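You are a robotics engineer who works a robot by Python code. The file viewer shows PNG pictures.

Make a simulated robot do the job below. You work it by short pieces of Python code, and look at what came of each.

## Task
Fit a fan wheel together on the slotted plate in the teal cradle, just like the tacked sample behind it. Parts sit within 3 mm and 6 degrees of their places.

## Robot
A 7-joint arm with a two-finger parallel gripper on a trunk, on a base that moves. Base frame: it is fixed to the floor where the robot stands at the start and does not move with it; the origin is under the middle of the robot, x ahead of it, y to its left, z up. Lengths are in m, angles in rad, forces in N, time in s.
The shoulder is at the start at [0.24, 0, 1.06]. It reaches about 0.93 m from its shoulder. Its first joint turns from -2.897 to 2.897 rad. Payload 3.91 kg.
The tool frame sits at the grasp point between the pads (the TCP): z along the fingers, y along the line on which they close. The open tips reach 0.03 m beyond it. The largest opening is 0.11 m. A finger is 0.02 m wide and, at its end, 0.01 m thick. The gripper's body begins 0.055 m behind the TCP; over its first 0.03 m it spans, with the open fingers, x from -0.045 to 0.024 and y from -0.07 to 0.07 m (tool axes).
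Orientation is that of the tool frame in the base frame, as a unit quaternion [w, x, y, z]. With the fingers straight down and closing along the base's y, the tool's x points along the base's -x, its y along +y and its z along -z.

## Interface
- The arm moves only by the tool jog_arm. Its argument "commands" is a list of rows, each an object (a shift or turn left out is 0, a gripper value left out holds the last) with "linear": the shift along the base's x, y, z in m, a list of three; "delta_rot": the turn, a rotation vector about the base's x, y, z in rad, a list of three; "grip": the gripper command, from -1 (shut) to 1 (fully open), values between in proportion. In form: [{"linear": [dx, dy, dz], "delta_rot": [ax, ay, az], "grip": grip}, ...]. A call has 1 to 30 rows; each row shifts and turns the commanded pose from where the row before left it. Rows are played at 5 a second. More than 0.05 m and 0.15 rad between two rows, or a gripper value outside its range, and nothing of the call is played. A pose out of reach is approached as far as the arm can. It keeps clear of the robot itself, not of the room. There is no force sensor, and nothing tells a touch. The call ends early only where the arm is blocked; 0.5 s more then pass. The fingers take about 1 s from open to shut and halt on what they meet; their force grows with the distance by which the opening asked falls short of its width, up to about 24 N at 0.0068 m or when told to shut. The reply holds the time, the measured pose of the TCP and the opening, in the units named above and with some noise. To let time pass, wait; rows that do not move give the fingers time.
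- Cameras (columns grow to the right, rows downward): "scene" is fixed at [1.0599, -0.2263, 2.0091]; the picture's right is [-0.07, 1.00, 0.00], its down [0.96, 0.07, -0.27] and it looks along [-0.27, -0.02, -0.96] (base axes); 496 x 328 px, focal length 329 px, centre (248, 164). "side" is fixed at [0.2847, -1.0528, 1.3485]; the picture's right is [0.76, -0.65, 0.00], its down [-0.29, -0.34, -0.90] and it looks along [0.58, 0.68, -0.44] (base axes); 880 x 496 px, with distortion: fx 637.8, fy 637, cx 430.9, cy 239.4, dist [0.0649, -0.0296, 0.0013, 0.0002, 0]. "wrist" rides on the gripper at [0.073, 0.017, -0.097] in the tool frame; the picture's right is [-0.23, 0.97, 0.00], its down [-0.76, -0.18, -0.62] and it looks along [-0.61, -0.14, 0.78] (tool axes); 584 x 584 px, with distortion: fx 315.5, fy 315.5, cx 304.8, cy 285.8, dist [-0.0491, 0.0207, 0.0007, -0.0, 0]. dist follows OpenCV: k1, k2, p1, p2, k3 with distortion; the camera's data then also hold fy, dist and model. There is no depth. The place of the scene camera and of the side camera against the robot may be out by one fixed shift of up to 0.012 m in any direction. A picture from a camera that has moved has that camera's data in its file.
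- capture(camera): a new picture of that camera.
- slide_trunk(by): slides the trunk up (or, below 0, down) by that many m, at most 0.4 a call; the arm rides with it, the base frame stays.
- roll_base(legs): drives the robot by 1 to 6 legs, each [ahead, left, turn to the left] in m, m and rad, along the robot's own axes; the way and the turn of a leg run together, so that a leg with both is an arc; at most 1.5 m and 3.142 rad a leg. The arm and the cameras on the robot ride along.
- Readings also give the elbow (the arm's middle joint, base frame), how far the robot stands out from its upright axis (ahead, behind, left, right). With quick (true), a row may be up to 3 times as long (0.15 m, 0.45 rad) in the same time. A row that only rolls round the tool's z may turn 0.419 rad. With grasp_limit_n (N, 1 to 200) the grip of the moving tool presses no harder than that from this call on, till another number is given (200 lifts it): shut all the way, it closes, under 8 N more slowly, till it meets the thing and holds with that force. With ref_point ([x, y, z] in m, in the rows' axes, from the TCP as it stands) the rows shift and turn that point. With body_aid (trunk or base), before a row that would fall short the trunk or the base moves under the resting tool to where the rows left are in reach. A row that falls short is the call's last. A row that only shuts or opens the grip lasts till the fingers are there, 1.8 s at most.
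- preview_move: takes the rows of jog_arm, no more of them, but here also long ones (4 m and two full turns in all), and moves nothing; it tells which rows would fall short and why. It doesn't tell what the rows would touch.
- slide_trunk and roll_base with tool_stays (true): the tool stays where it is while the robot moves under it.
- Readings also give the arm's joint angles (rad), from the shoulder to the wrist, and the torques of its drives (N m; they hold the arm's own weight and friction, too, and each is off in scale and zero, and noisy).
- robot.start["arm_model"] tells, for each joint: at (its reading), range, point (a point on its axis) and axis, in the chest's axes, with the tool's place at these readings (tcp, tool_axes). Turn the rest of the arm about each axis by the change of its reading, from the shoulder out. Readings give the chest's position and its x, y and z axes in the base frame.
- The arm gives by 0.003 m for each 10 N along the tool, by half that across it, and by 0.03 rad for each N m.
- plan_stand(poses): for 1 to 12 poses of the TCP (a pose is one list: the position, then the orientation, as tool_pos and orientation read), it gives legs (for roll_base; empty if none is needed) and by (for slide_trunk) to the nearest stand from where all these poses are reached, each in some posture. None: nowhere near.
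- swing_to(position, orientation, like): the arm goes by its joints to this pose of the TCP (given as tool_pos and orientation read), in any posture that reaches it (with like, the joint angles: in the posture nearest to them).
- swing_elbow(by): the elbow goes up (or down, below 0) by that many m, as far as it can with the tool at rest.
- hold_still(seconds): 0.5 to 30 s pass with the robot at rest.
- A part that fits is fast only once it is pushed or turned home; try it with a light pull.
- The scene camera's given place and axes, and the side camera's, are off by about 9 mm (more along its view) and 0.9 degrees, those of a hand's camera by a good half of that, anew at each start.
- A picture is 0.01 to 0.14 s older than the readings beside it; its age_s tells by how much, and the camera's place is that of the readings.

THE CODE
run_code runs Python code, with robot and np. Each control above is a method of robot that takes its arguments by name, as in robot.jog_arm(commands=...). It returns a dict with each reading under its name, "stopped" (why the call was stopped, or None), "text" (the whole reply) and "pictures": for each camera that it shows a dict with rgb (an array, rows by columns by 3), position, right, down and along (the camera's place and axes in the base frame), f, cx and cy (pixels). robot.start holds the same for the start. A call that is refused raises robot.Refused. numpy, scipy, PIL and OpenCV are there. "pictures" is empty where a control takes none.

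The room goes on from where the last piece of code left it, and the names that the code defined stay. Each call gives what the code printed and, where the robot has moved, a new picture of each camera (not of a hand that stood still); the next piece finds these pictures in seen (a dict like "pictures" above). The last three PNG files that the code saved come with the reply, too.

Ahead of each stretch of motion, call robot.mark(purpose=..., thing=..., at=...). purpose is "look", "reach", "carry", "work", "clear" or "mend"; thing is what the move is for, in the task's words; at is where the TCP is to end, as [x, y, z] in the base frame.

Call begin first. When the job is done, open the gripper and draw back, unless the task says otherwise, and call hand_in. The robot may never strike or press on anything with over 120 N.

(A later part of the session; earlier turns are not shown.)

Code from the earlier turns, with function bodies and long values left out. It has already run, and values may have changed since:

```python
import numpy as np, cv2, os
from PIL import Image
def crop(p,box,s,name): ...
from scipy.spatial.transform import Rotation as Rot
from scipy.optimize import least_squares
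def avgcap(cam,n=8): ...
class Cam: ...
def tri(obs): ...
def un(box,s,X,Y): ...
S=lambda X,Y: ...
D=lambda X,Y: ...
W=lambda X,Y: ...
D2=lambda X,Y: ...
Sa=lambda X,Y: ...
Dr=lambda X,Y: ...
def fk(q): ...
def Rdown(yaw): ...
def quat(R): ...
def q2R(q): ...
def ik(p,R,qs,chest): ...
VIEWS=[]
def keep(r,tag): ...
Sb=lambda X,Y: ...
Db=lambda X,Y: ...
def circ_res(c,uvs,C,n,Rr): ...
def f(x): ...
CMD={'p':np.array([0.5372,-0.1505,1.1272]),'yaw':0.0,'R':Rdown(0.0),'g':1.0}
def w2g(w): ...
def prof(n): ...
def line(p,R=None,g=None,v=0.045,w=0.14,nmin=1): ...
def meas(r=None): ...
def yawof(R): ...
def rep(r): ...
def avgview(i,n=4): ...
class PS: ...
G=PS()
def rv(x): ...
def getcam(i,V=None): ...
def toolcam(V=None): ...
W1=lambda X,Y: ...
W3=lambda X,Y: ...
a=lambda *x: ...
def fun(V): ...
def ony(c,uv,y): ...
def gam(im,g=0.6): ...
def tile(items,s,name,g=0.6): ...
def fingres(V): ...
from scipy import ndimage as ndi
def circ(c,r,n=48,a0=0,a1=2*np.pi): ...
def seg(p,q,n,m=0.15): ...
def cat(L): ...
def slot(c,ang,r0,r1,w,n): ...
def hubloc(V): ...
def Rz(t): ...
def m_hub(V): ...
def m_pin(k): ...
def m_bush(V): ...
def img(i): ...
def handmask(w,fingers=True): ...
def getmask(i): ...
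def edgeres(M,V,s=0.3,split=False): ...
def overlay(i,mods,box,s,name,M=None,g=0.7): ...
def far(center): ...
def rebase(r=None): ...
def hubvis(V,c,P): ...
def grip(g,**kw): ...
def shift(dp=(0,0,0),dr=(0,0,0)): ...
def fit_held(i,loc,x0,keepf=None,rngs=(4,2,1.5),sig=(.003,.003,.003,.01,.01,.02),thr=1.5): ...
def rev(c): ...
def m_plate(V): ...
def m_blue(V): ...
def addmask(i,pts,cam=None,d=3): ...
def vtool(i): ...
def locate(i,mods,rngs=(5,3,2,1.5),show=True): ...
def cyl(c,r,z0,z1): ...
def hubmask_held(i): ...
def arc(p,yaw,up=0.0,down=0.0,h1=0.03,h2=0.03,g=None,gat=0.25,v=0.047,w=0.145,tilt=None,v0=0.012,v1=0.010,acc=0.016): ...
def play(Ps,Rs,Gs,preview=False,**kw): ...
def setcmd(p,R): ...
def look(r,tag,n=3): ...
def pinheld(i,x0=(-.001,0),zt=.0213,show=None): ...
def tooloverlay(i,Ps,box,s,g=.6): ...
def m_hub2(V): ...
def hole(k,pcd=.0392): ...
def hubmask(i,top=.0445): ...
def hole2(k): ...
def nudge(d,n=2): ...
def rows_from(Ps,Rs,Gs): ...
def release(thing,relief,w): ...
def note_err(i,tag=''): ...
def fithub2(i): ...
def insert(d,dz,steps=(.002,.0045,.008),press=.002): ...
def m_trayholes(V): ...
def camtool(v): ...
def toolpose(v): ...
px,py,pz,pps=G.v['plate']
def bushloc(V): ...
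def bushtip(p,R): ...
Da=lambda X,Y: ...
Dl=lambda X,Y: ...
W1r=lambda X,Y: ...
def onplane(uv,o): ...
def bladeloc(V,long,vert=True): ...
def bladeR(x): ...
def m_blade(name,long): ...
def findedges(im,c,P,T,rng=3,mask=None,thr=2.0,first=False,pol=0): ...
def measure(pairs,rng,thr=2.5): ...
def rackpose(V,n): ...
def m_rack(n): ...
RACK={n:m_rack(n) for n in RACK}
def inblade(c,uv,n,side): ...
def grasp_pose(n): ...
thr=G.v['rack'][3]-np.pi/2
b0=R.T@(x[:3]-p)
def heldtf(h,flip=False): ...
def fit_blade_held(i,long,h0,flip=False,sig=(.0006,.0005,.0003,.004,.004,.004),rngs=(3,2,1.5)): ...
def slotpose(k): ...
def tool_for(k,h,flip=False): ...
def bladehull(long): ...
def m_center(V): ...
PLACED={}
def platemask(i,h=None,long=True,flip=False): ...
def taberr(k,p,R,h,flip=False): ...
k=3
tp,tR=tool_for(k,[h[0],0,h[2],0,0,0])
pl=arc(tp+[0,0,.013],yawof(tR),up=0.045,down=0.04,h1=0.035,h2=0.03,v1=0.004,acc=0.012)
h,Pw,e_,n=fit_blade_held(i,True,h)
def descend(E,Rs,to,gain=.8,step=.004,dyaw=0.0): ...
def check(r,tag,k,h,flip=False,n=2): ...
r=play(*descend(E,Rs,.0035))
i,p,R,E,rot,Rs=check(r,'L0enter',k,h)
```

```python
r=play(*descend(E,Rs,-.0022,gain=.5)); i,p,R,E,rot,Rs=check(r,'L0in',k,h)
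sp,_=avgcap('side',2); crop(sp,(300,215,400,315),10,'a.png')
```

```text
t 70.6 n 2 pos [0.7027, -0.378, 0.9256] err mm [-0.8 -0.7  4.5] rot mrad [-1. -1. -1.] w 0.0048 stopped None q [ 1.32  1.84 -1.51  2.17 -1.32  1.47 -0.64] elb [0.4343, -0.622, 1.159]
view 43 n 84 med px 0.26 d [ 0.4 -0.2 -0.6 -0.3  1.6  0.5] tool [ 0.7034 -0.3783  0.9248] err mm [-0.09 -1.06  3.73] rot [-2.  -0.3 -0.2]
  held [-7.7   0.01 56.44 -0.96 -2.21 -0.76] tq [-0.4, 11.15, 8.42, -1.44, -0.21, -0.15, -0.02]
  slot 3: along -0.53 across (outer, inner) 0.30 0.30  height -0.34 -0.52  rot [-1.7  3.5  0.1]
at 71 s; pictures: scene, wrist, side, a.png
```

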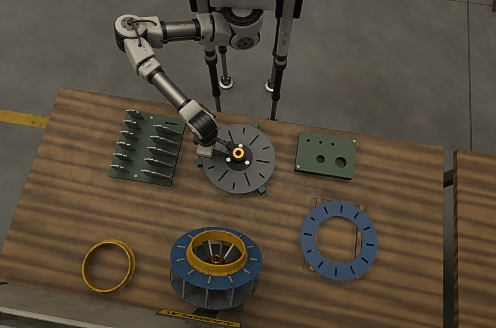

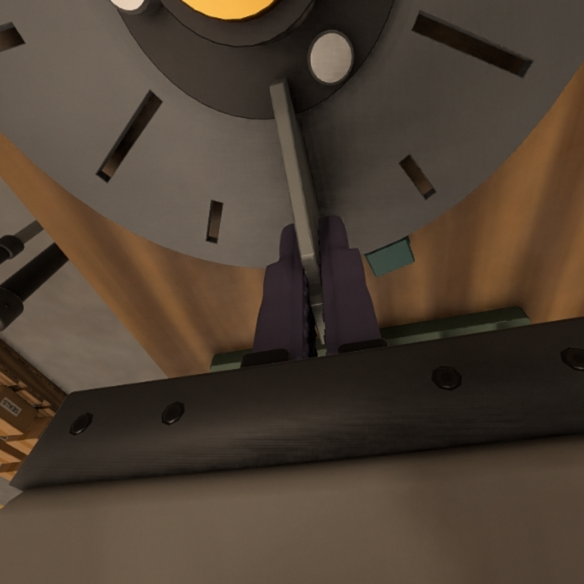

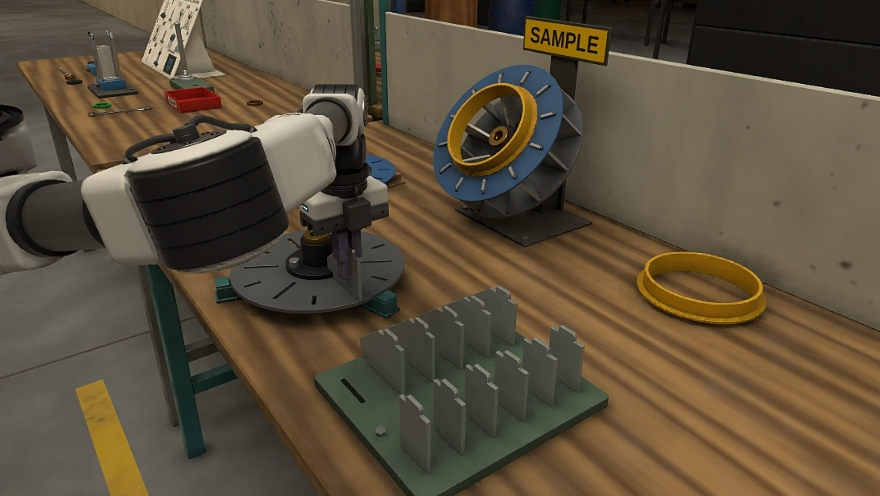

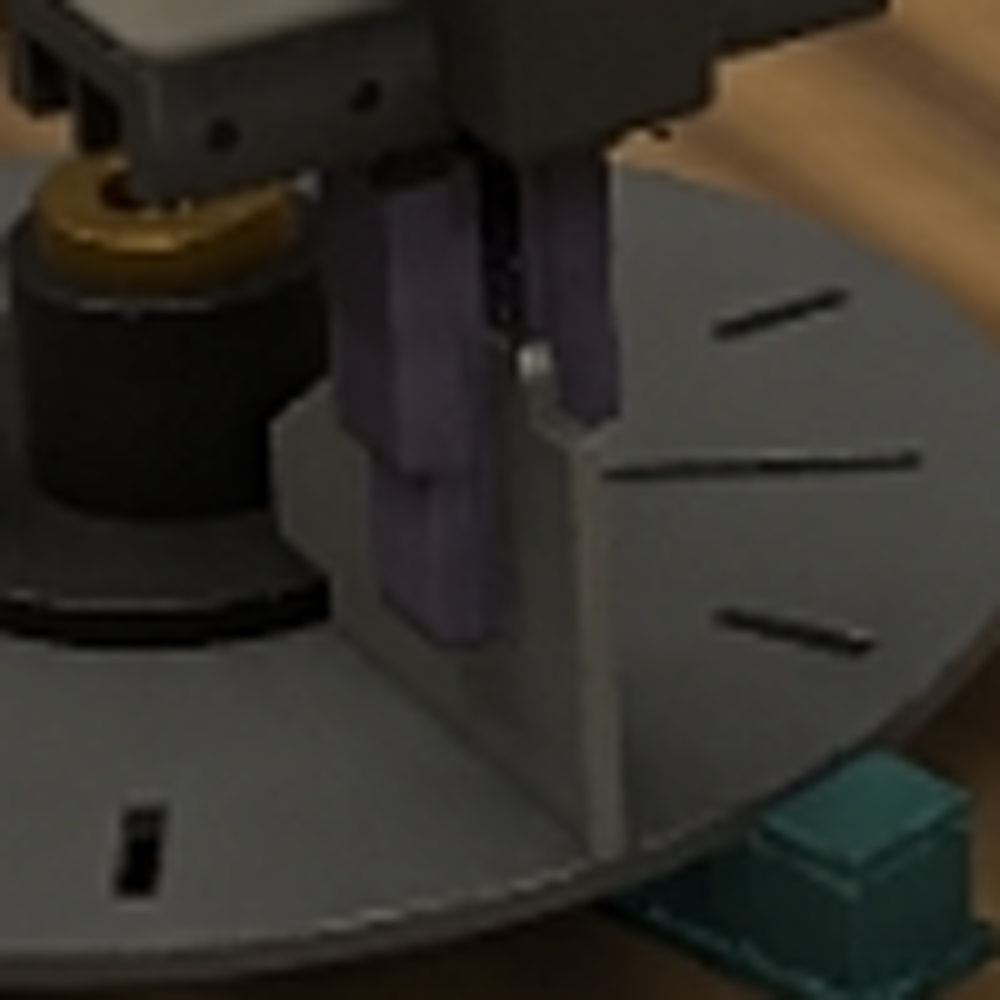

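```python
PLACED[3]=slotpose(3); INRACK=[n for n in RACK if n!='L0']
def m_rackslots(V):
    L=[]
    for n in RACK:
        x=rackpose(V,n); L+=slot(x[:3]+[0,0,.0004],x[3]+np.pi,*((-.0064,.0444) if n[0]=='L' else (-.0124,.0124)),.0058,6 if n[0]=='L' else 3)
    return cat(L)
m_rackslots.first=True
NAMES=list(RACK)
def slotvis(V,c,P):
    owner=np.concatenate([[n]*(14 if n[0]=='L' else 8) for n in NAMES]); k=np.array([o not in INRACK for o in owner])
    m=np.zeros((584,584),np.uint8)
    for n in INRACK:
        x=rackpose(V,n); pts=bladehull(n[0]=='L')@bladeR(x).T+x[:3]
        if (((pts-c.pos)@c.R)[:,2]>0.01).all(): cv2.fillConvexPoly(m,cv2.convexHull(np.clip(c.proj(pts),-3000,3000).round().astype(np.int32)),1)
    m=cv2.dilate(m,np.ones((7,7),np.uint8)); uv=np.clip(c.proj(P),0,583).round().astype(int)
    return k&(m[uv[:,1],uv[:,0]]==0)
def rackmods(): return [RACK[n] for n in INRACK]+[(m_rackslots,slotvis)]
def pick(n,name,flip=False,up=0.056):
    g=grasp_pose(n); yaw=thr-(np.pi if flip else 0)
    robot.mark(purpose='reach',thing=name,at=g.tolist())
    pl=arc(g+[0,0,.058],yaw,up=up,down=0.006,h1=0.015,h2=0.025); pv=play(*pl,preview=True)['text']
    if 'every row is in reach' not in pv: print(pv); return None
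    r=play(*pl); i=look(r,'above'+n,2); p,R=locate(i,rackmods(),(5,3,2,1.5)); e=note_err(i,'long')
    if r['stopped'] or np.abs(e).max()>.005: print('STOP'); return None
    r=play(*line(g-.65*e,Rdown(yaw),v=0.018)); i=look(r,'at'+n,2); p,R=locate(i,rackmods(),(4,2.5,1.5)); note_err(i,'down')
    x=rackpose(G.v,n); b=R.T@(x[:3]-p); w=Rot.from_matrix(R.T@bladeR(x)@heldtf(np.zeros(6),flip)[1].T).as_rotvec()
    print('blade in tool',(b*1e3).round(2),(w*1e3).round(1))
    overlay(i,[RACK[m] for m in INRACK]+[m_rackslots],(150,0,584,380),3,'a.png')
    return np.array([b[0],0,b[2],0,w[1],0]),b
release('first long blade',.003,.022)
h0,b=pick('L1','second long blade')
```

```text
t 71.5 n 2 pos [0.7043, -0.3778, 0.9254] err mm [ 0.8 -0.5  1.3] rot mrad [-1. -1.  1.] w 0.022 stopped None q [ 1.32  1.84 -1.51  2.17 -1.32  1.47 -0.64] elb [0.4393, -0.6228, 1.1566]
t 73.5 n 8 pos [0.6329, -0.56, 0.9686] err mm [-0.7  1.3  0.5] rot mrad [ 1. -1. -0.] w 0.022 stopped None q [ 1.77  1.77 -1.38  2.08 -1.3   1.64 -1.14] elb [0.2819, -0.6457, 1.1349]
view 44 n 188 med px 0.22 d [-0.4 -0.1  0.6 -1.4  1.1  1.8] tool [ 0.6335 -0.5602  0.9691] err mm [-0.09  1.1   0.94] rot [-0.5  0.3  1.5]
t 75.1 n 6 pos [0.6326, -0.5622, 0.9102] err mm [-1.1 -0.2  0.7] rot mrad [-1. -1. -2.] w 0.022 stopped None q [ 1.77  1.7  -1.49  2.11 -1.42  1.57 -1.13] elb [0.2836, -0.6519, 1.1132]
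view 45 n 137 med px 0.31 d [ 0.2  0.   0.2 -0.4  0.7  1.6] tool [ 0.6338 -0.5618  0.9105] err mm [0.17 0.19 0.99] rot [-0.6 -0.1 -0.1]
blade in tool [-7.46 -0.28 57.39] [ 0.1  0.6 -0.1]
at 75 s; pictures: scene, wrist, side, a.png
```

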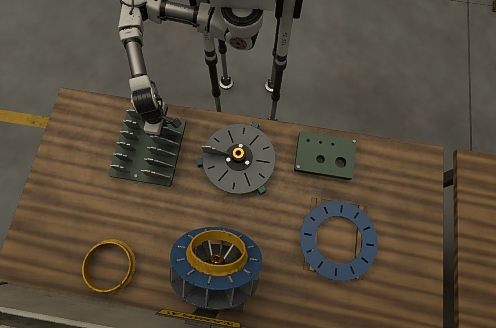

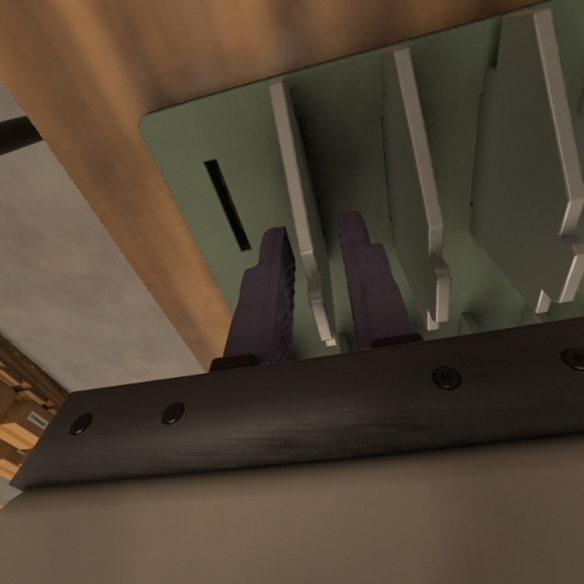

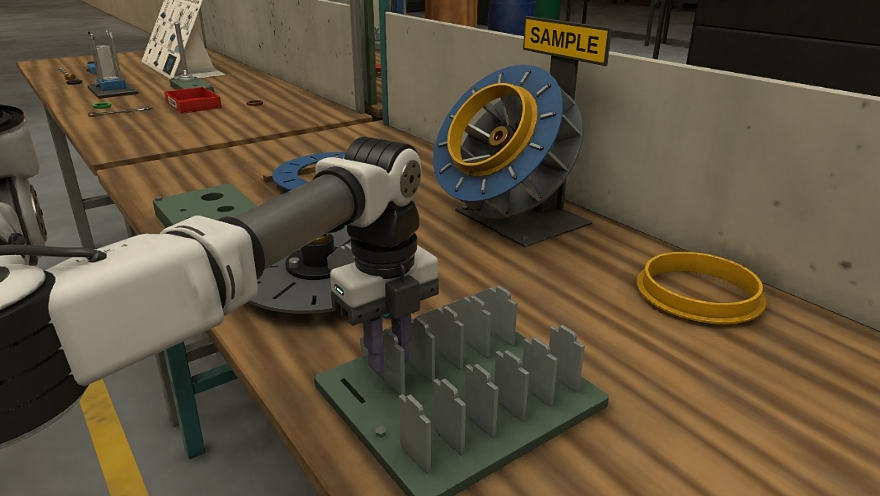

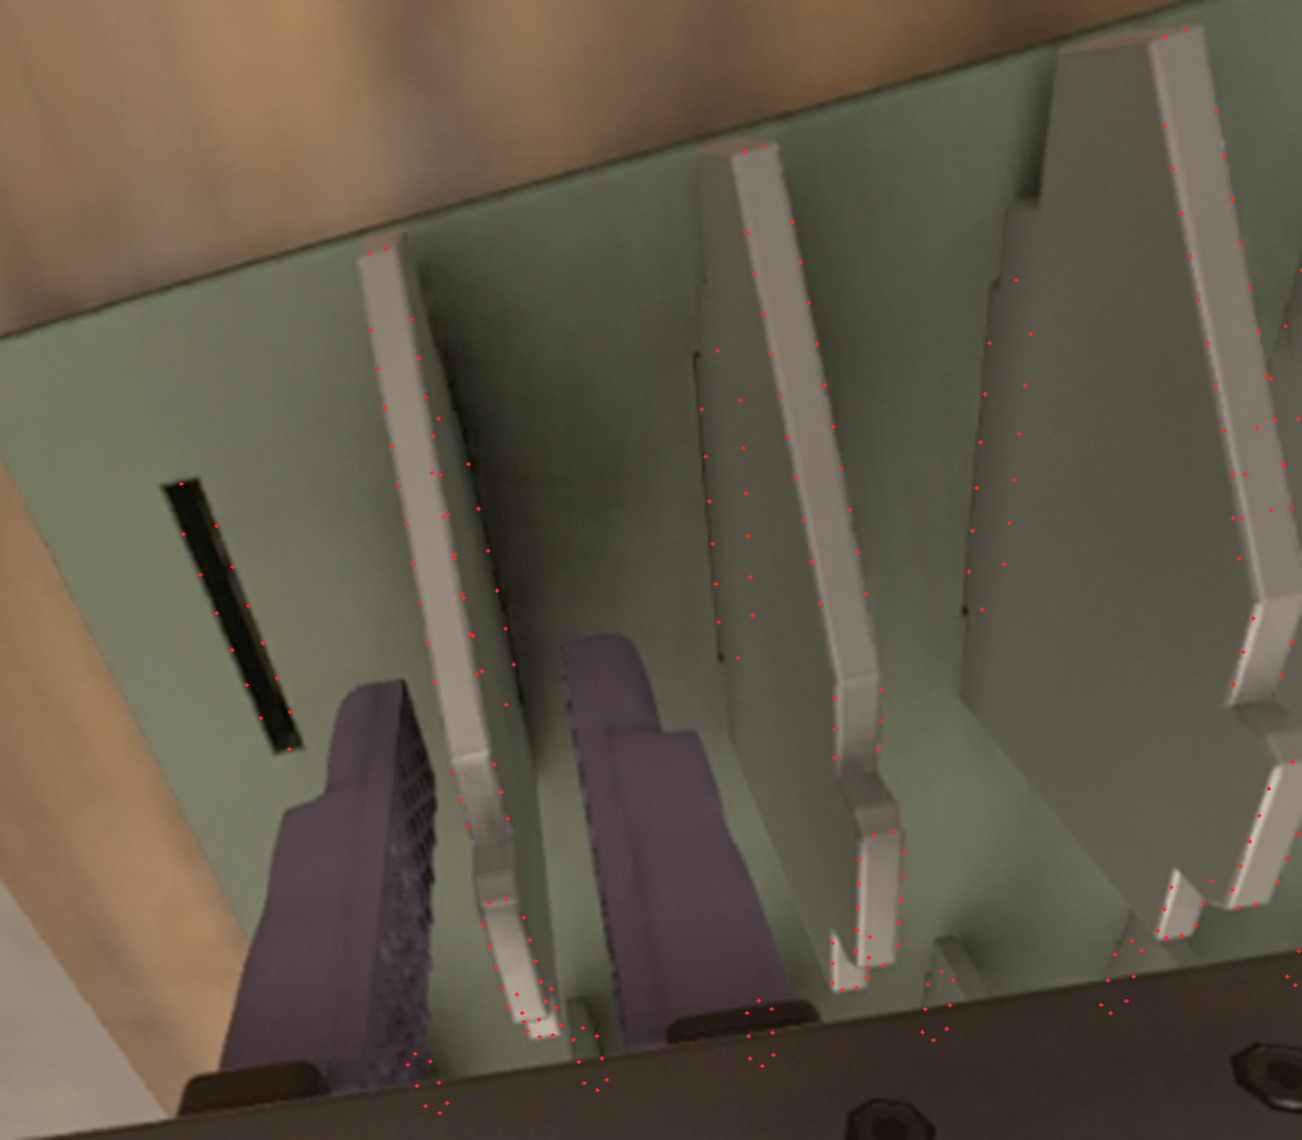

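```python
def outline(long):
    pts=[(-.024,.064),(-.024,0)]+([(-.006,0),(-.006,-.007),(.044,-.007),(.044,0),(.054,0),(.054,.009),(.07,.009),(.07,.028),(.024,.064)] if long else [(-.012,0),(-.012,-.007),(.012,-.007),(.012,0),(.024,0),(.024,.064)])
    pts=np.array(pts); Q=np.concatenate([np.linspace(p,q,max(2,int(np.linalg.norm(q-p)/.004))) for p,q in zip(pts[:-1],pts[1:])]); return np.c_[Q[:,0],0*Q[:,0],Q[:,1]]
def bladedist(X,x,long):
    Q=(X-x[:3])@bladeR(x); u,t,z=Q[...,0],Q[...,1],Q[...,2]
    du=np.maximum(-.024-u,u-(.07 if long else .024)); dz=z-.074
    if long: dz=np.maximum(dz,((z-.064)*.046+(u-.024)*.036)/np.hypot(.046,.036))
    return np.linalg.norm(np.maximum(np.stack([du,np.abs(t)-.0025,dz],-1),0),axis=-1)
def clearance(pl,h=None,long=True,flip=False,w=.005,skip=()):
    Ps=np.array([CMD['p']]*3+list(pl[0])+[pl[0][-1]]*3); y=np.unwrap([yawof(R) for R in [CMD['R']]*3+list(pl[1])+[pl[1][-1]]*3])
    tt=np.arange(0,len(Ps)-1,.1); X=np.stack([np.interp(tt,np.arange(len(Ps)),c) for c in list(Ps.T)+[y]],1); X=ndi.uniform_filter1d(X,15,axis=0,mode='nearest')
    pts=[[sx*.011,sy*(w/2+t),z] for sx in(-1,0,1) for sy in(-1,1) for t,z in((0,.03),(.01,.03),(.018,.012))]
    pts=np.array(pts)
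    if h is not None: t,R=heldtf(h,flip); pts=np.r_[pts,outline(long)@R.T+t]
    Wp=np.array([pts@Rdown(x[3]).T+x[:3] for x in X]); out={}
    for n in INRACK:
        if n not in skip: out[n]=bladedist(Wp,rackpose(G.v,n),n[0]=='L').min()
    for k,x in PLACED.items():
        if k not in skip: out[k]=bladedist(Wp,x,k%2==1).min()
    rr=np.linalg.norm(Wp[...,:2]-G.v['plate'][:2],axis=-1); out['hub']=np.hypot(np.maximum(rr-.025,0),np.maximum(Wp[...,2]-pz-.053,0)).min()
    return sorted([(round(v*1e3,1),str(k)) for k,v in out.items()])[:3]
def carry(n,name,k,h0,yaw,flip=False,go=True):
    long=n[0]=='L'
    r=grip(-1)
    if not .0035<r['width']<.006: print('BAD WIDTH'); return None
    INRACK.remove(n)
    tp,tR=tool_for(k,h0,flip); yaw=yaw+(yawof(tR)-yaw+np.pi)%(2*np.pi)-np.pi; tilt=Rot.from_matrix(tR@Rdown(yaw).T).as_rotvec()
    robot.mark(purpose='carry',thing=name,at=tp.tolist())
    for up,down,h1,h2 in ((.055,.04,.05,.04),(.07,.05,.05,.045),(.08,.065,.05,.04),(.09,.078,.045,.035)):
        pl=arc(tp+[0,0,.0125],yaw,up=up,down=down,h1=h1,h2=h2,v1=0.004,acc=0.014,tilt=tilt); c=clearance(pl,h0,long,flip)
        if c[0][0]>8: break
    print('up',up,'clear',c,'rows',len(pl[0])); pv=play(*pl,preview=True)['text']
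    if 'every row is in reach' not in pv or c[0][0]<=8: print(pv); return None
    r=play(*pl); i=look(r,n+'hover'); platemask(i,h0,long,flip); p,R=locate(i,PLATEMODS); note_err(i,'long')
    h,Pw,e_,m=fit_blade_held(i,long,h0,flip); print('  held',(h*1e3).round(2),round(e_,2),m)
    o=overlay(i,[m_plate,m_center],(0,0,584,380),2.6,None)
    for q in (toolcam().proj(Pw)+.5)*2.6-.5: cv2.circle(o,(int(q[0]*16),int(q[1]*16)),22,(40,255,40),-1,cv2.LINE_AA,4)
    Image.fromarray(o).save('a.png')
    return (h,i,p,R)+taberr(k,p,R,h0,flip)
PLATEMODS=[m_plate]
k=5; h,i,p,R,E,rot,Rs=carry('L1','second long blade',k,h0,np.radians(-35))
```

```text
grip t 76.0 w 0.0048 pos [0.6324, -0.5622, 0.9101] None
up 0.07 clear [(np.float64(11.1), 'hub'), (np.float64(12.3), '3'), (np.float64(18.9), 'L2')] rows 13
t 79.0 n 13 pos [0.7916, -0.3354, 0.9358] err mm [-1.6  1.5 -2.9] rot mrad [-3.  2. -3.] w 0.0048 stopped None q [ 1.04  1.73 -1.48  1.88 -1.39  1.61 -1.67] elb [0.5309, -0.5831, 1.1235]
view 46 n 70 med px 0.24 d [-0.1 -0.5  0.1 -0.9  1.7  0. ] tool [ 0.7919 -0.3366  0.936 ] err mm [-1.33  0.24 -2.68] rot [-5.4  3.9 -2.4]
  held [-7.55 -0.06 57.44  0.18  0.7  -1.22] 0.22 28
  slot 5: along 1.23 across (outer, inner) 0.98 0.86  height 9.82 9.83  rot [ 6.6 -0.  -2.4]
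at 79 s; pictures: scene, wrist, side, a.png
```

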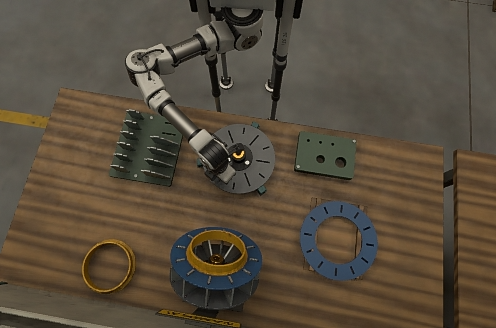

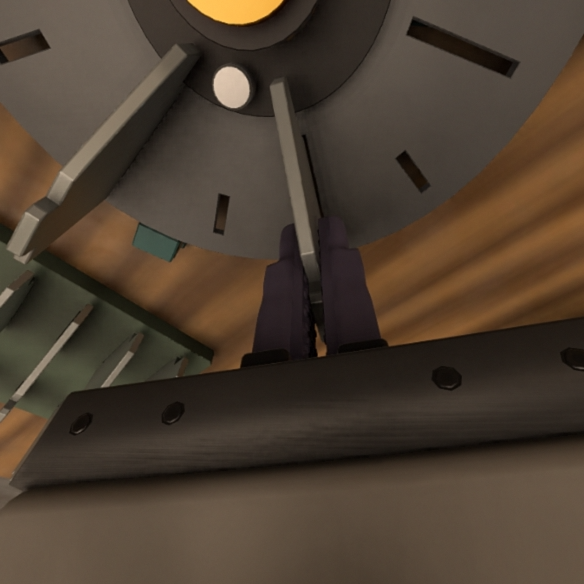

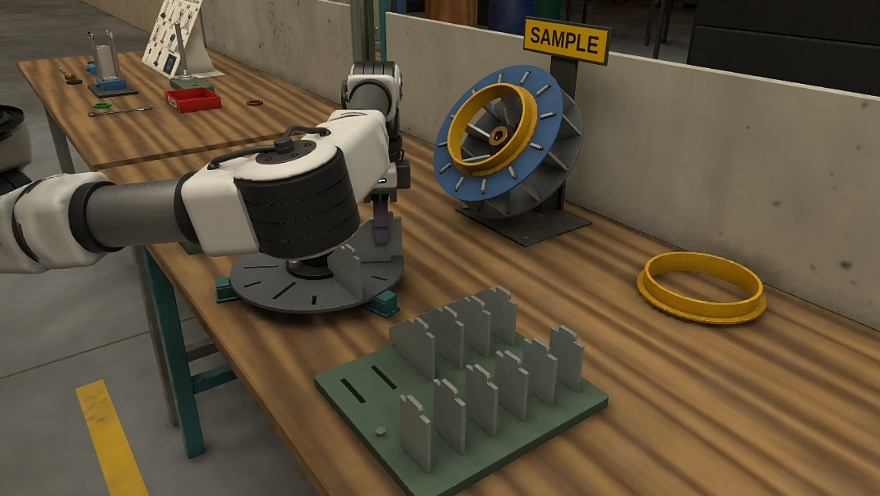

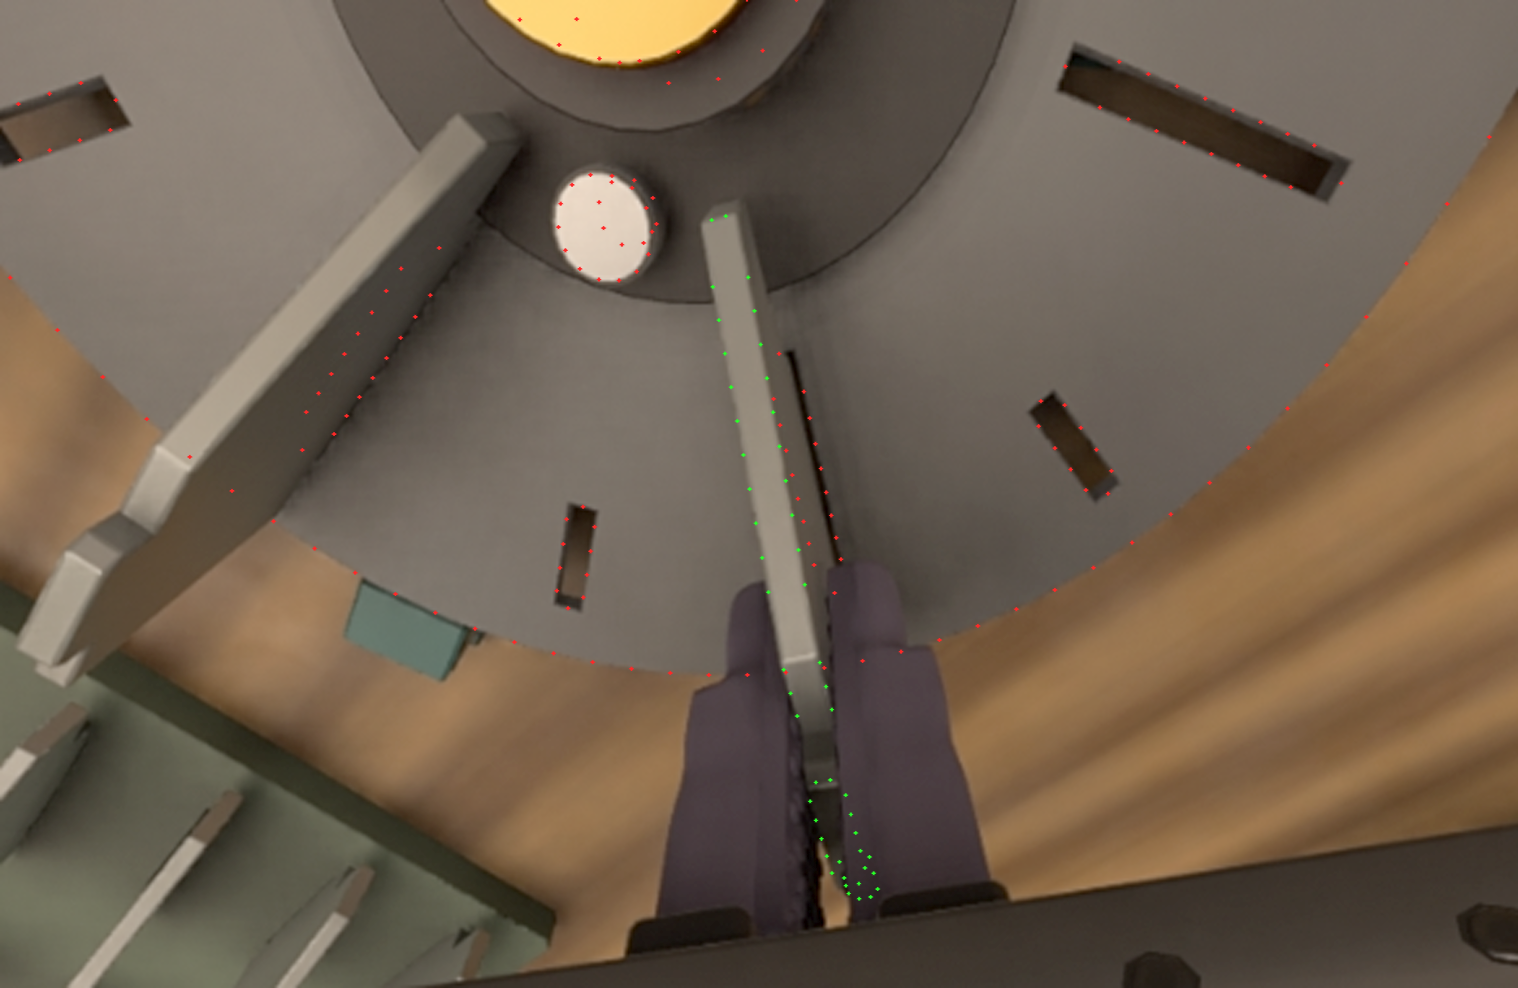

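```python
def enter(E,Rs,rot,gain=.8,to=.0035):
    A=CMD['p'].copy(); d=-gain*(Rs@a(E[0],E[1],0)); z0=min(E[2]-.0005,max(.0085,E[2]-.004)); zs=[z0]+list(np.linspace(z0,to,max(2,int(np.ceil((z0-to)/.003)))+1)[1:])
    dy=-0.7*rot[2] if abs(rot[2])>.005 else 0
    return [A+d+a(0,0,z-E[2]) for z in zs],[Rz(dy)@CMD['R']]*len(zs),[CMD['g']]*len(zs)
r=play(*enter(E,Rs,rot)); i,p,R,E,rot,Rs=check(r,'L1enter',k,h0)
if E[2]<.0052:
    r=play(*descend(E,Rs,-.0022,gain=.5)); i,p,R,E,rot,Rs=check(r,'L1in',k,h0)
```

```text
t 79.9 n 3 pos [0.7931, -0.3368, 0.9315] err mm [-1.3  0.1 -0.9] rot mrad [-5.  4. -5.] w 0.0048 stopped None q [ 1.04  1.73 -1.49  1.87 -1.4   1.61 -1.68] elb [0.5298, -0.5792, 1.1207]
view 47 n 68 med px 0.27 d [ 0.  -0.  -0.1 -1.7  1.  -0.6] tool [ 0.7935 -0.3365  0.9319] err mm [-0.91  0.33 -0.46] rot [-6.1  5.3 -5. ]
  held [-7.53 -0.08 57.42  0.72  0.89 -1.53] tq [0.27, 14.88, 14.6, -1.52, -0.08, -0.06, -0.07]
  slot 5: along -0.00 across (outer, inner) 0.05 -0.20  height 5.70 5.74  rot [ 8.1 -0.8 -5. ]
at 80 s; pictures: scene, wrist, side
```

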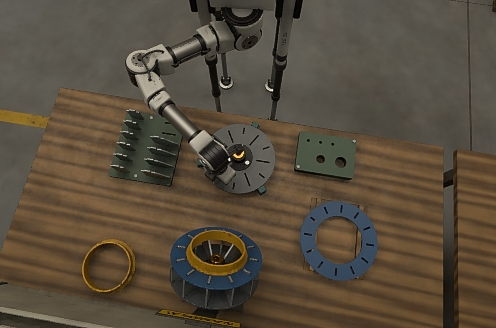

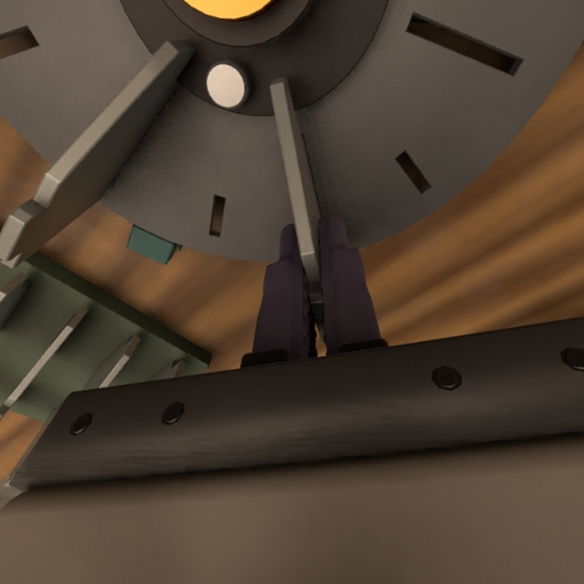

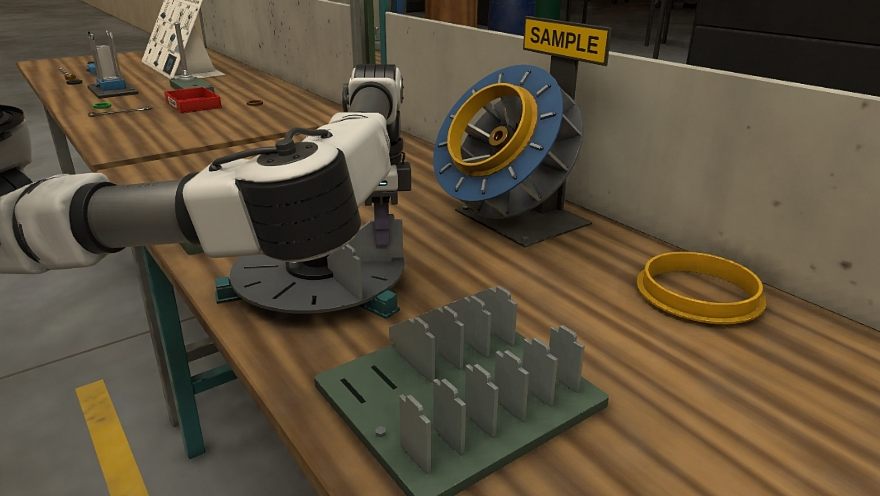

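```python
def zfix(pl,p,w=.6):
    ez=(p-CMD['p'])[2]; n=len(pl[0]); return [P+a(0,0,w*ez*(j+1)/n) for j,P in enumerate(pl[0])],pl[1],pl[2]
r=play(*zfix(descend(E,Rs,-.0025,gain=.5),p)); i,p,R,E,rot,Rs=check(r,'L1in',k,h0)
```

```text
t 80.9 n 3 pos [0.7929, -0.3359, 0.9259] err mm [-1.5  1.   2. ] rot mrad [-3.  4. -3.] w 0.0048 stopped None q [ 1.04  1.72 -1.5   1.88 -1.41  1.6  -1.67] elb [0.5302, -0.5818, 1.1174]
view 48 n 64 med px 0.21 d [ 0.9 -0.6 -0.  -1.2  0.4 -0.6] tool [ 0.7939 -0.3367  0.9256] err mm [-0.49  0.18  1.74] rot [-4.2  4.6 -3.5]
  held [-7.51 -0.06 57.42  0.71  0.79 -1.6 ] tq [0.29, 13.39, 11.71, -1.54, -0.1, -0.08, -0.11]
  slot 5: along -0.39 across (outer, inner) -0.17 -0.34  height -0.60 -0.54  rot [ 6.1 -1.3 -3.5]
at 81 s; pictures: scene, wrist, side
```

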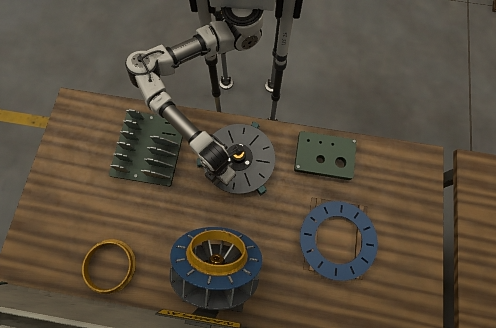

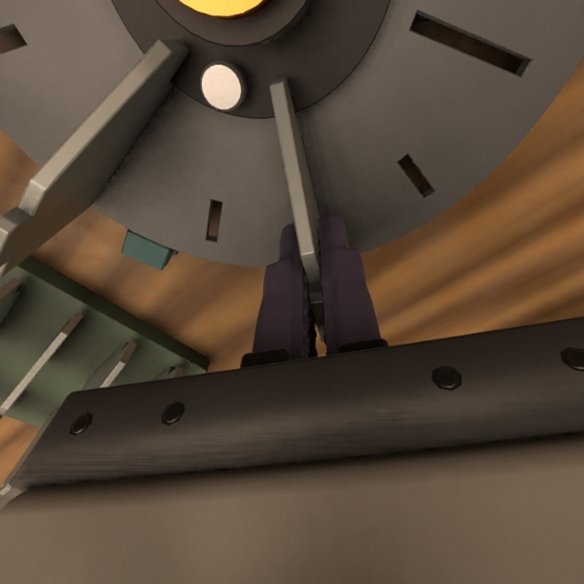

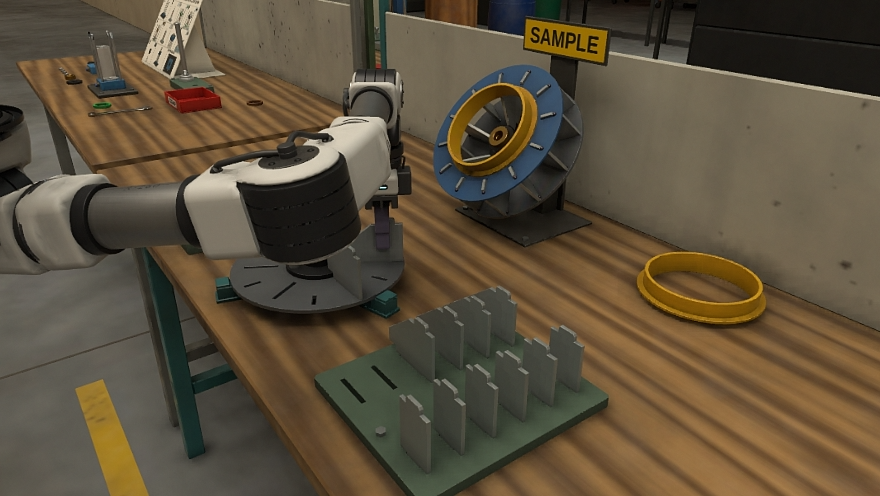

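```python
def release(thing,relief,w):
    robot.mark(purpose='clear',thing=thing,at=[float(v) for v in CMD['p']])
    return grip(w2g(w))
def pick(n,name,flip=False,frm=None):
    g=grasp_pose(n); yaw=thr-(np.pi if flip else 0)
    robot.mark(purpose='reach',thing=name,at=g.tolist())
    for up,h1 in ((.055,.02),(.06,.03),(.068,.03)):
        pl=arc(g+[0,0,.058],yaw,up=up,down=0.006,h1=h1,h2=0.025); c=clearance(pl,w=.022)
        if c[0][0]>7: break
    pv=play(*pl,preview=True)['text']; print('up',up,'clear',c,'rows',len(pl[0]))
    if 'every row is in reach' not in pv or c[0][0]<=7: print(pv); return None
    r=play(*pl); i=look(r,'above'+n,2); p,R=locate(i,rackmods(),(5,3,2,1.5)); e=note_err(i,'long')
    if r['stopped'] or np.abs(e).max()>.005: print('STOP'); return None
    r=play(*line(g-.65*e,Rdown(yaw),v=0.018)); i=look(r,'at'+n,2); p,R=locate(i,rackmods(),(4,2.5,1.5)); note_err(i,'down')
    x=rackpose(G.v,n); b=R.T@(x[:3]-p); w=Rot.from_matrix(R.T@bladeR(x)@heldtf(np.zeros(6),flip)[1].T).as_rotvec()
    print('blade in tool',(b*1e3).round(2),(w*1e3).round(1))
    overlay(i,[RACK[m] for m in INRACK]+[m_rackslots],(150,0,584,380),3,'a.png')
    return np.array([b[0],0,b[2],0,w[1],0]),b
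PLACED[5]=slotpose(5)
release('second long blade',0,.022)
h0,b=pick('L2','third long blade')
```

```text
grip t 81.9 w 0.0218 pos [0.7944, -0.3356, 0.9245] None
up 0.068 clear [(np.float64(6.1), '5'), (np.float64(13.9), 'L2'), (np.float64(21.5), 'L3')] rows 11
every row is in reach
Traceback (most recent call last):
  File "code62", line 22, in <module>
    h0,b=pick('L2','third long blade')
    ^^^^
TypeError: cannot unpack non-iterable NoneType object
at 82 s; pictures: scene, wrist, side
```

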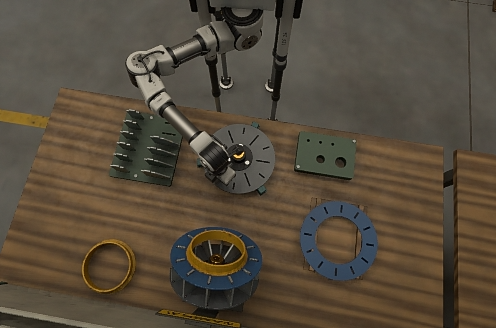

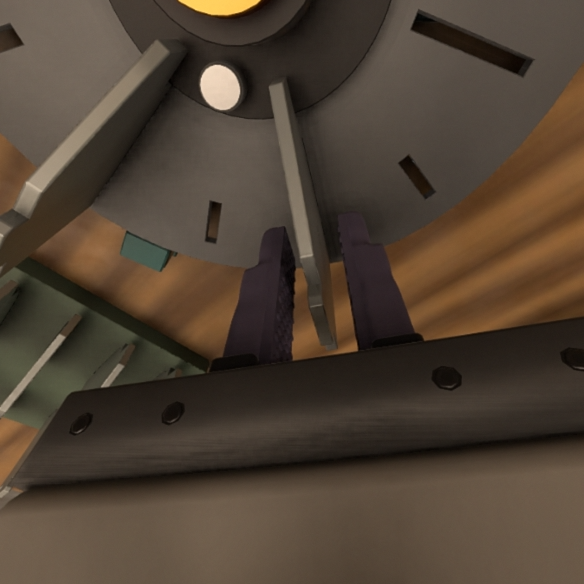

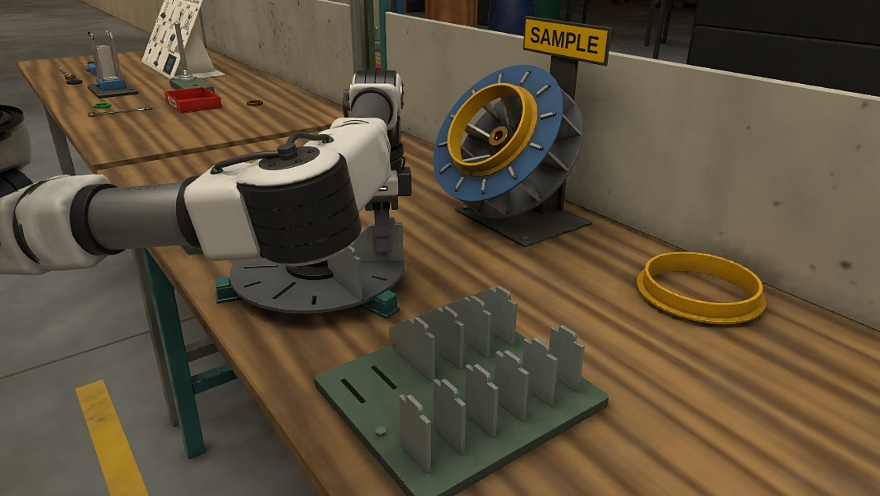

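```python
def pick(n,name,flip=False):
    g=grasp_pose(n); yaw=thr-(np.pi if flip else 0)
    robot.mark(purpose='reach',thing=name,at=g.tolist())
    for up,h1 in ((.06,.025),(.068,.03),(.075,.03),(.082,.03),(.09,.03)):
        pl=arc(g+[0,0,.058],yaw,up=up,down=0.006,h1=h1,h2=0.03); c=clearance(pl,w=.022)
        if c[0][0]>6.8: break
    pv=play(*pl,preview=True)['text']; print('up',up,'clear',c,'rows',len(pl[0]))
    if 'every row is in reach' not in pv or c[0][0]<=6: print(pv); return None
    r=play(*pl); i=look(r,'above'+n,2); p,R=locate(i,rackmods(),(5,3,2,1.5)); e=note_err(i,'long')
    if r['stopped'] or np.abs(e).max()>.005: print('STOP'); return None
    r=play(*line(g-.65*e,Rdown(yaw),v=0.018)); i=look(r,'at'+n,2); p,R=locate(i,rackmods(),(4,2.5,1.5)); note_err(i,'down')
    x=rackpose(G.v,n); b=R.T@(x[:3]-p); w=Rot.from_matrix(R.T@bladeR(x)@heldtf(np.zeros(6),flip)[1].T).as_rotvec()
    print('blade in tool',(b*1e3).round(2),(w*1e3).round(1))
    overlay(i,[RACK[m] for m in INRACK]+[m_rackslots],(150,0,584,380),3,'a.png')
    return np.array([b[0],0,b[2],0,w[1],0]),b
h0,b=pick('L2','third long blade')
if abs(b[1])<.0015:
    k=7; h,i,p,R,E,rot,Rs=carry('L2','third long blade',k,h0,np.radians(25))
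```

```text
up 0.075 clear [(np.float64(7.3), '5'), (np.float64(13.9), 'L2'), (np.float64(21.5), 'L3')] rows 11
t 84.7 n 11 pos [0.6741, -0.5665, 0.9684] err mm [-1.3 -1.4  0.3] rot mrad [ 1.  1. -0.] w 0.0218 stopped None q [ 1.66  1.77 -1.41  1.95 -1.32  1.65 -1.16] elb [0.3238, -0.6484, 1.1368]
view 49 n 197 med px 0.24 d [ 0.  -0.3 -0.1 -2.2  1.2  1.7] tool [ 0.6748 -0.566   0.9686] err mm [-0.65 -0.94  0.44] rot [-1.   3.4  1.5]
t 86.2 n 6 pos [0.6746, -0.5637, 0.9098] err mm [-1.3  0.8 -0.1] rot mrad [0. 0. 1.] w 0.0218 stopped None q [ 1.65  1.7  -1.51  1.99 -1.42  1.57 -1.14] elb [0.3278, -0.6531, 1.1124]
view 50 n 151 med px 0.32 d [ 0.2 -0.9  1.2 -1.4  1.9  1.7] tool [ 0.6756 -0.5644  0.9113] err mm [-0.25  0.11  1.48] rot [-0.6  3.4  2.8]
blade in tool [-8.68  0.06 58.21] [-3.3  0.9  2.8]
grip t 87.2 w 0.0051 pos [0.6746, -0.5637, 0.9099] None
up 0.07 clear [(np.float64(10.4), 'hub'), (np.float64(10.8), '3'), (np.float64(13.9), '5')] rows 20
t 91.6 n 20 pos [0.8002, -0.2377, 0.9397] err mm [-0.9  1.5  0.2] rot mrad [ 2. -3. -1.] w 0.0051 stopped None q [ 0.82  1.68 -1.44  1.84 -1.44  1.67 -2.53] elb [0.5921, -0.5306, 1.1052]
view 51 n 73 med px 0.24 d [ 0.5  0.3  0.2 -1.5 -1.1  1.3] tool [ 0.8012 -0.2394  0.9404] err mm [ 0.14 -0.16  0.89] rot [-0.3 -3.7  0.8]
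  held [-9.22  0.68 58.39  2.05  0.59  1.47] 0.64 22
  slot 7: along -0.24 across (outer, inner) 0.30 0.34  height 13.44 13.28  rot [1.8 3.3 0.8]
at 92 s; pictures: scene, wrist, side, a.png
```

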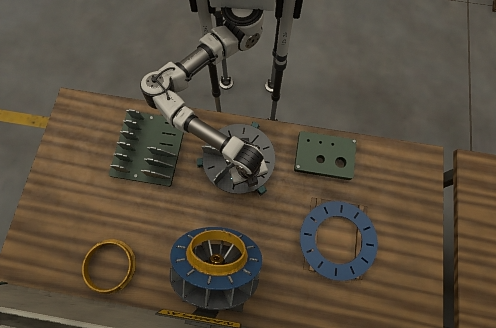

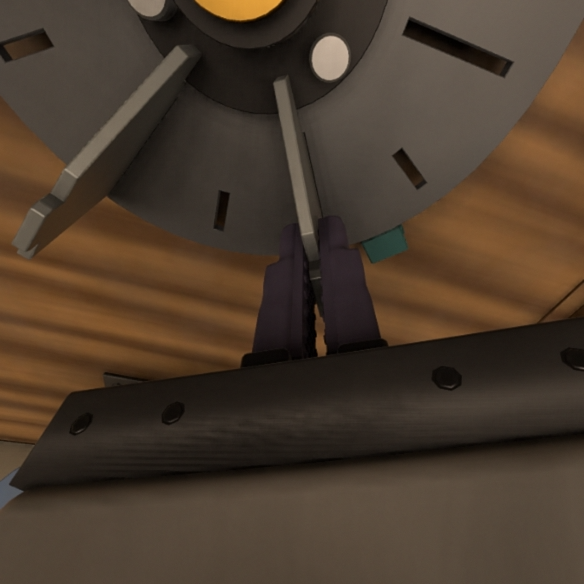

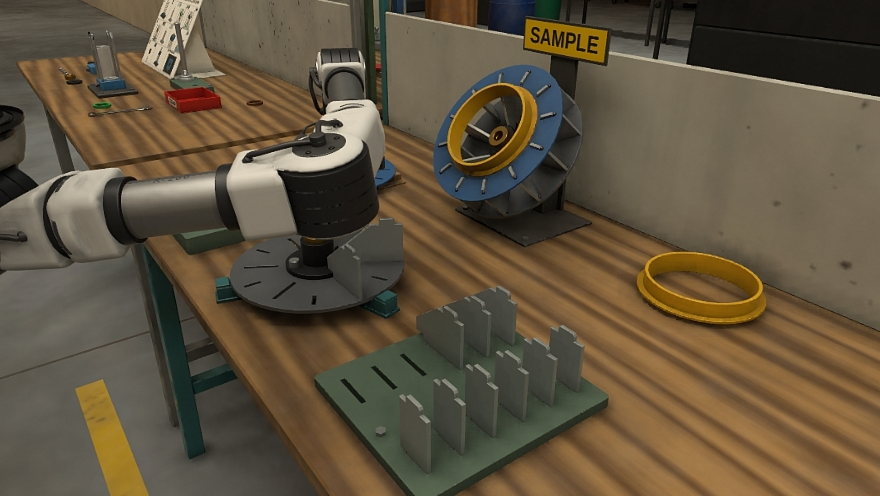

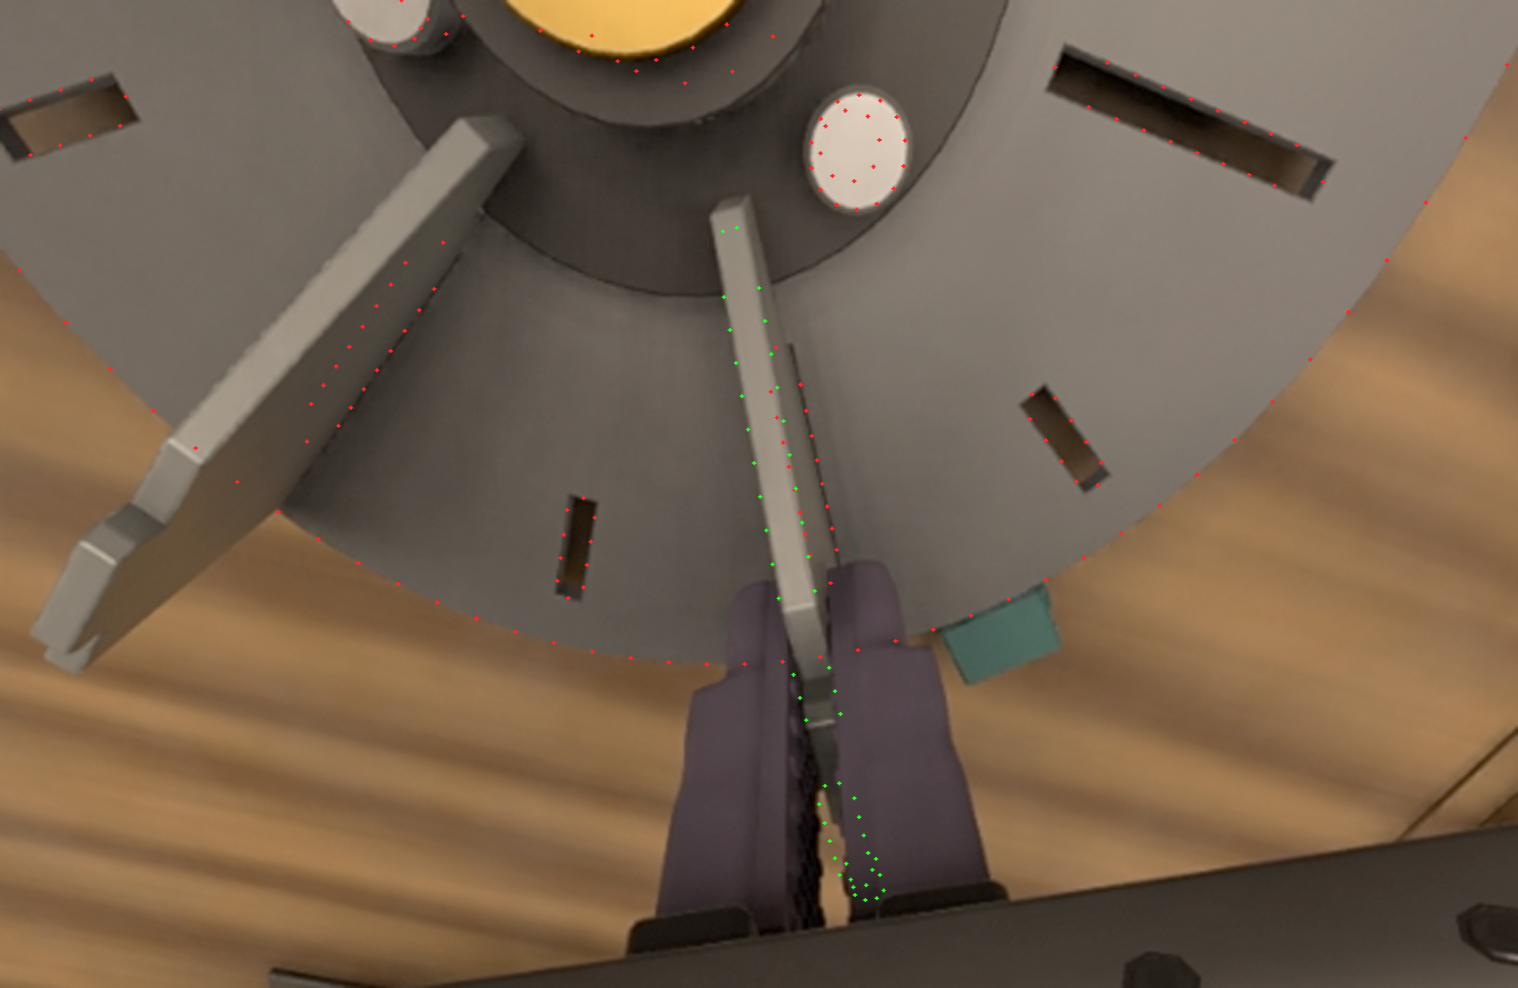

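```python
tile([(VIEWS[46],(255,60,375,360)),(VIEWS[i],(255,60,375,360))],4.5,'a.png')
sp,_=avgcap('scene',2); crop(sp,(95,100,290,205),7,'b.png')
sp,_=avgcap('side',2); crop(sp,(280,195,540,400),5,'c.png')
print(VIEWS[i]['tq'],VIEWS[46]['tq'])
def held_from_points(pts,h0,flip=False):
    c=toolcam()
    def f(x):
        t,R=heldtf(a(x[0],0,x[1],0,x[2],0),flip); return np.concatenate([c.proj(R@a(*P)+t)-uv for P,uv in pts])
    o=least_squares(f,[h0[0],h0[2],0],x_scale=1e-3); return o.x,o.fun
U=lambda X,Y:un((0,0),2.6,X,Y)
print(held_from_points([((.0697,0,.028),U(730,218)),((.024,0,.0643),U(799,607)),((.0102,0,.0733),U(820,722))],h0))
print(held_from_points([((.0697,0,.028),U(720,217)),((.024,0,.0643),U(799,658)),((.0102,0,.0733),U(823,785))],h0))
```

```text
[-0.18, 14.97, 14.49, -0.87, -0.16, 0.1, -0.02] [-0.38, 14.98, 14.76, -1.84, 0.01, -0.1, -0.06]
(array([-0.01  ,  0.0693, -0.0352]), array([-0.1832,  0.0716, -0.0653, -0.1082,  0.1922,  0.0498]))
(array([-0.0075,  0.0564, -0.0007]), array([-0.5173,  0.205 , -0.1188,  0.0254,  0.0138, -0.1121]))
at 92 s; pictures: a.png, b.png, c.png
```

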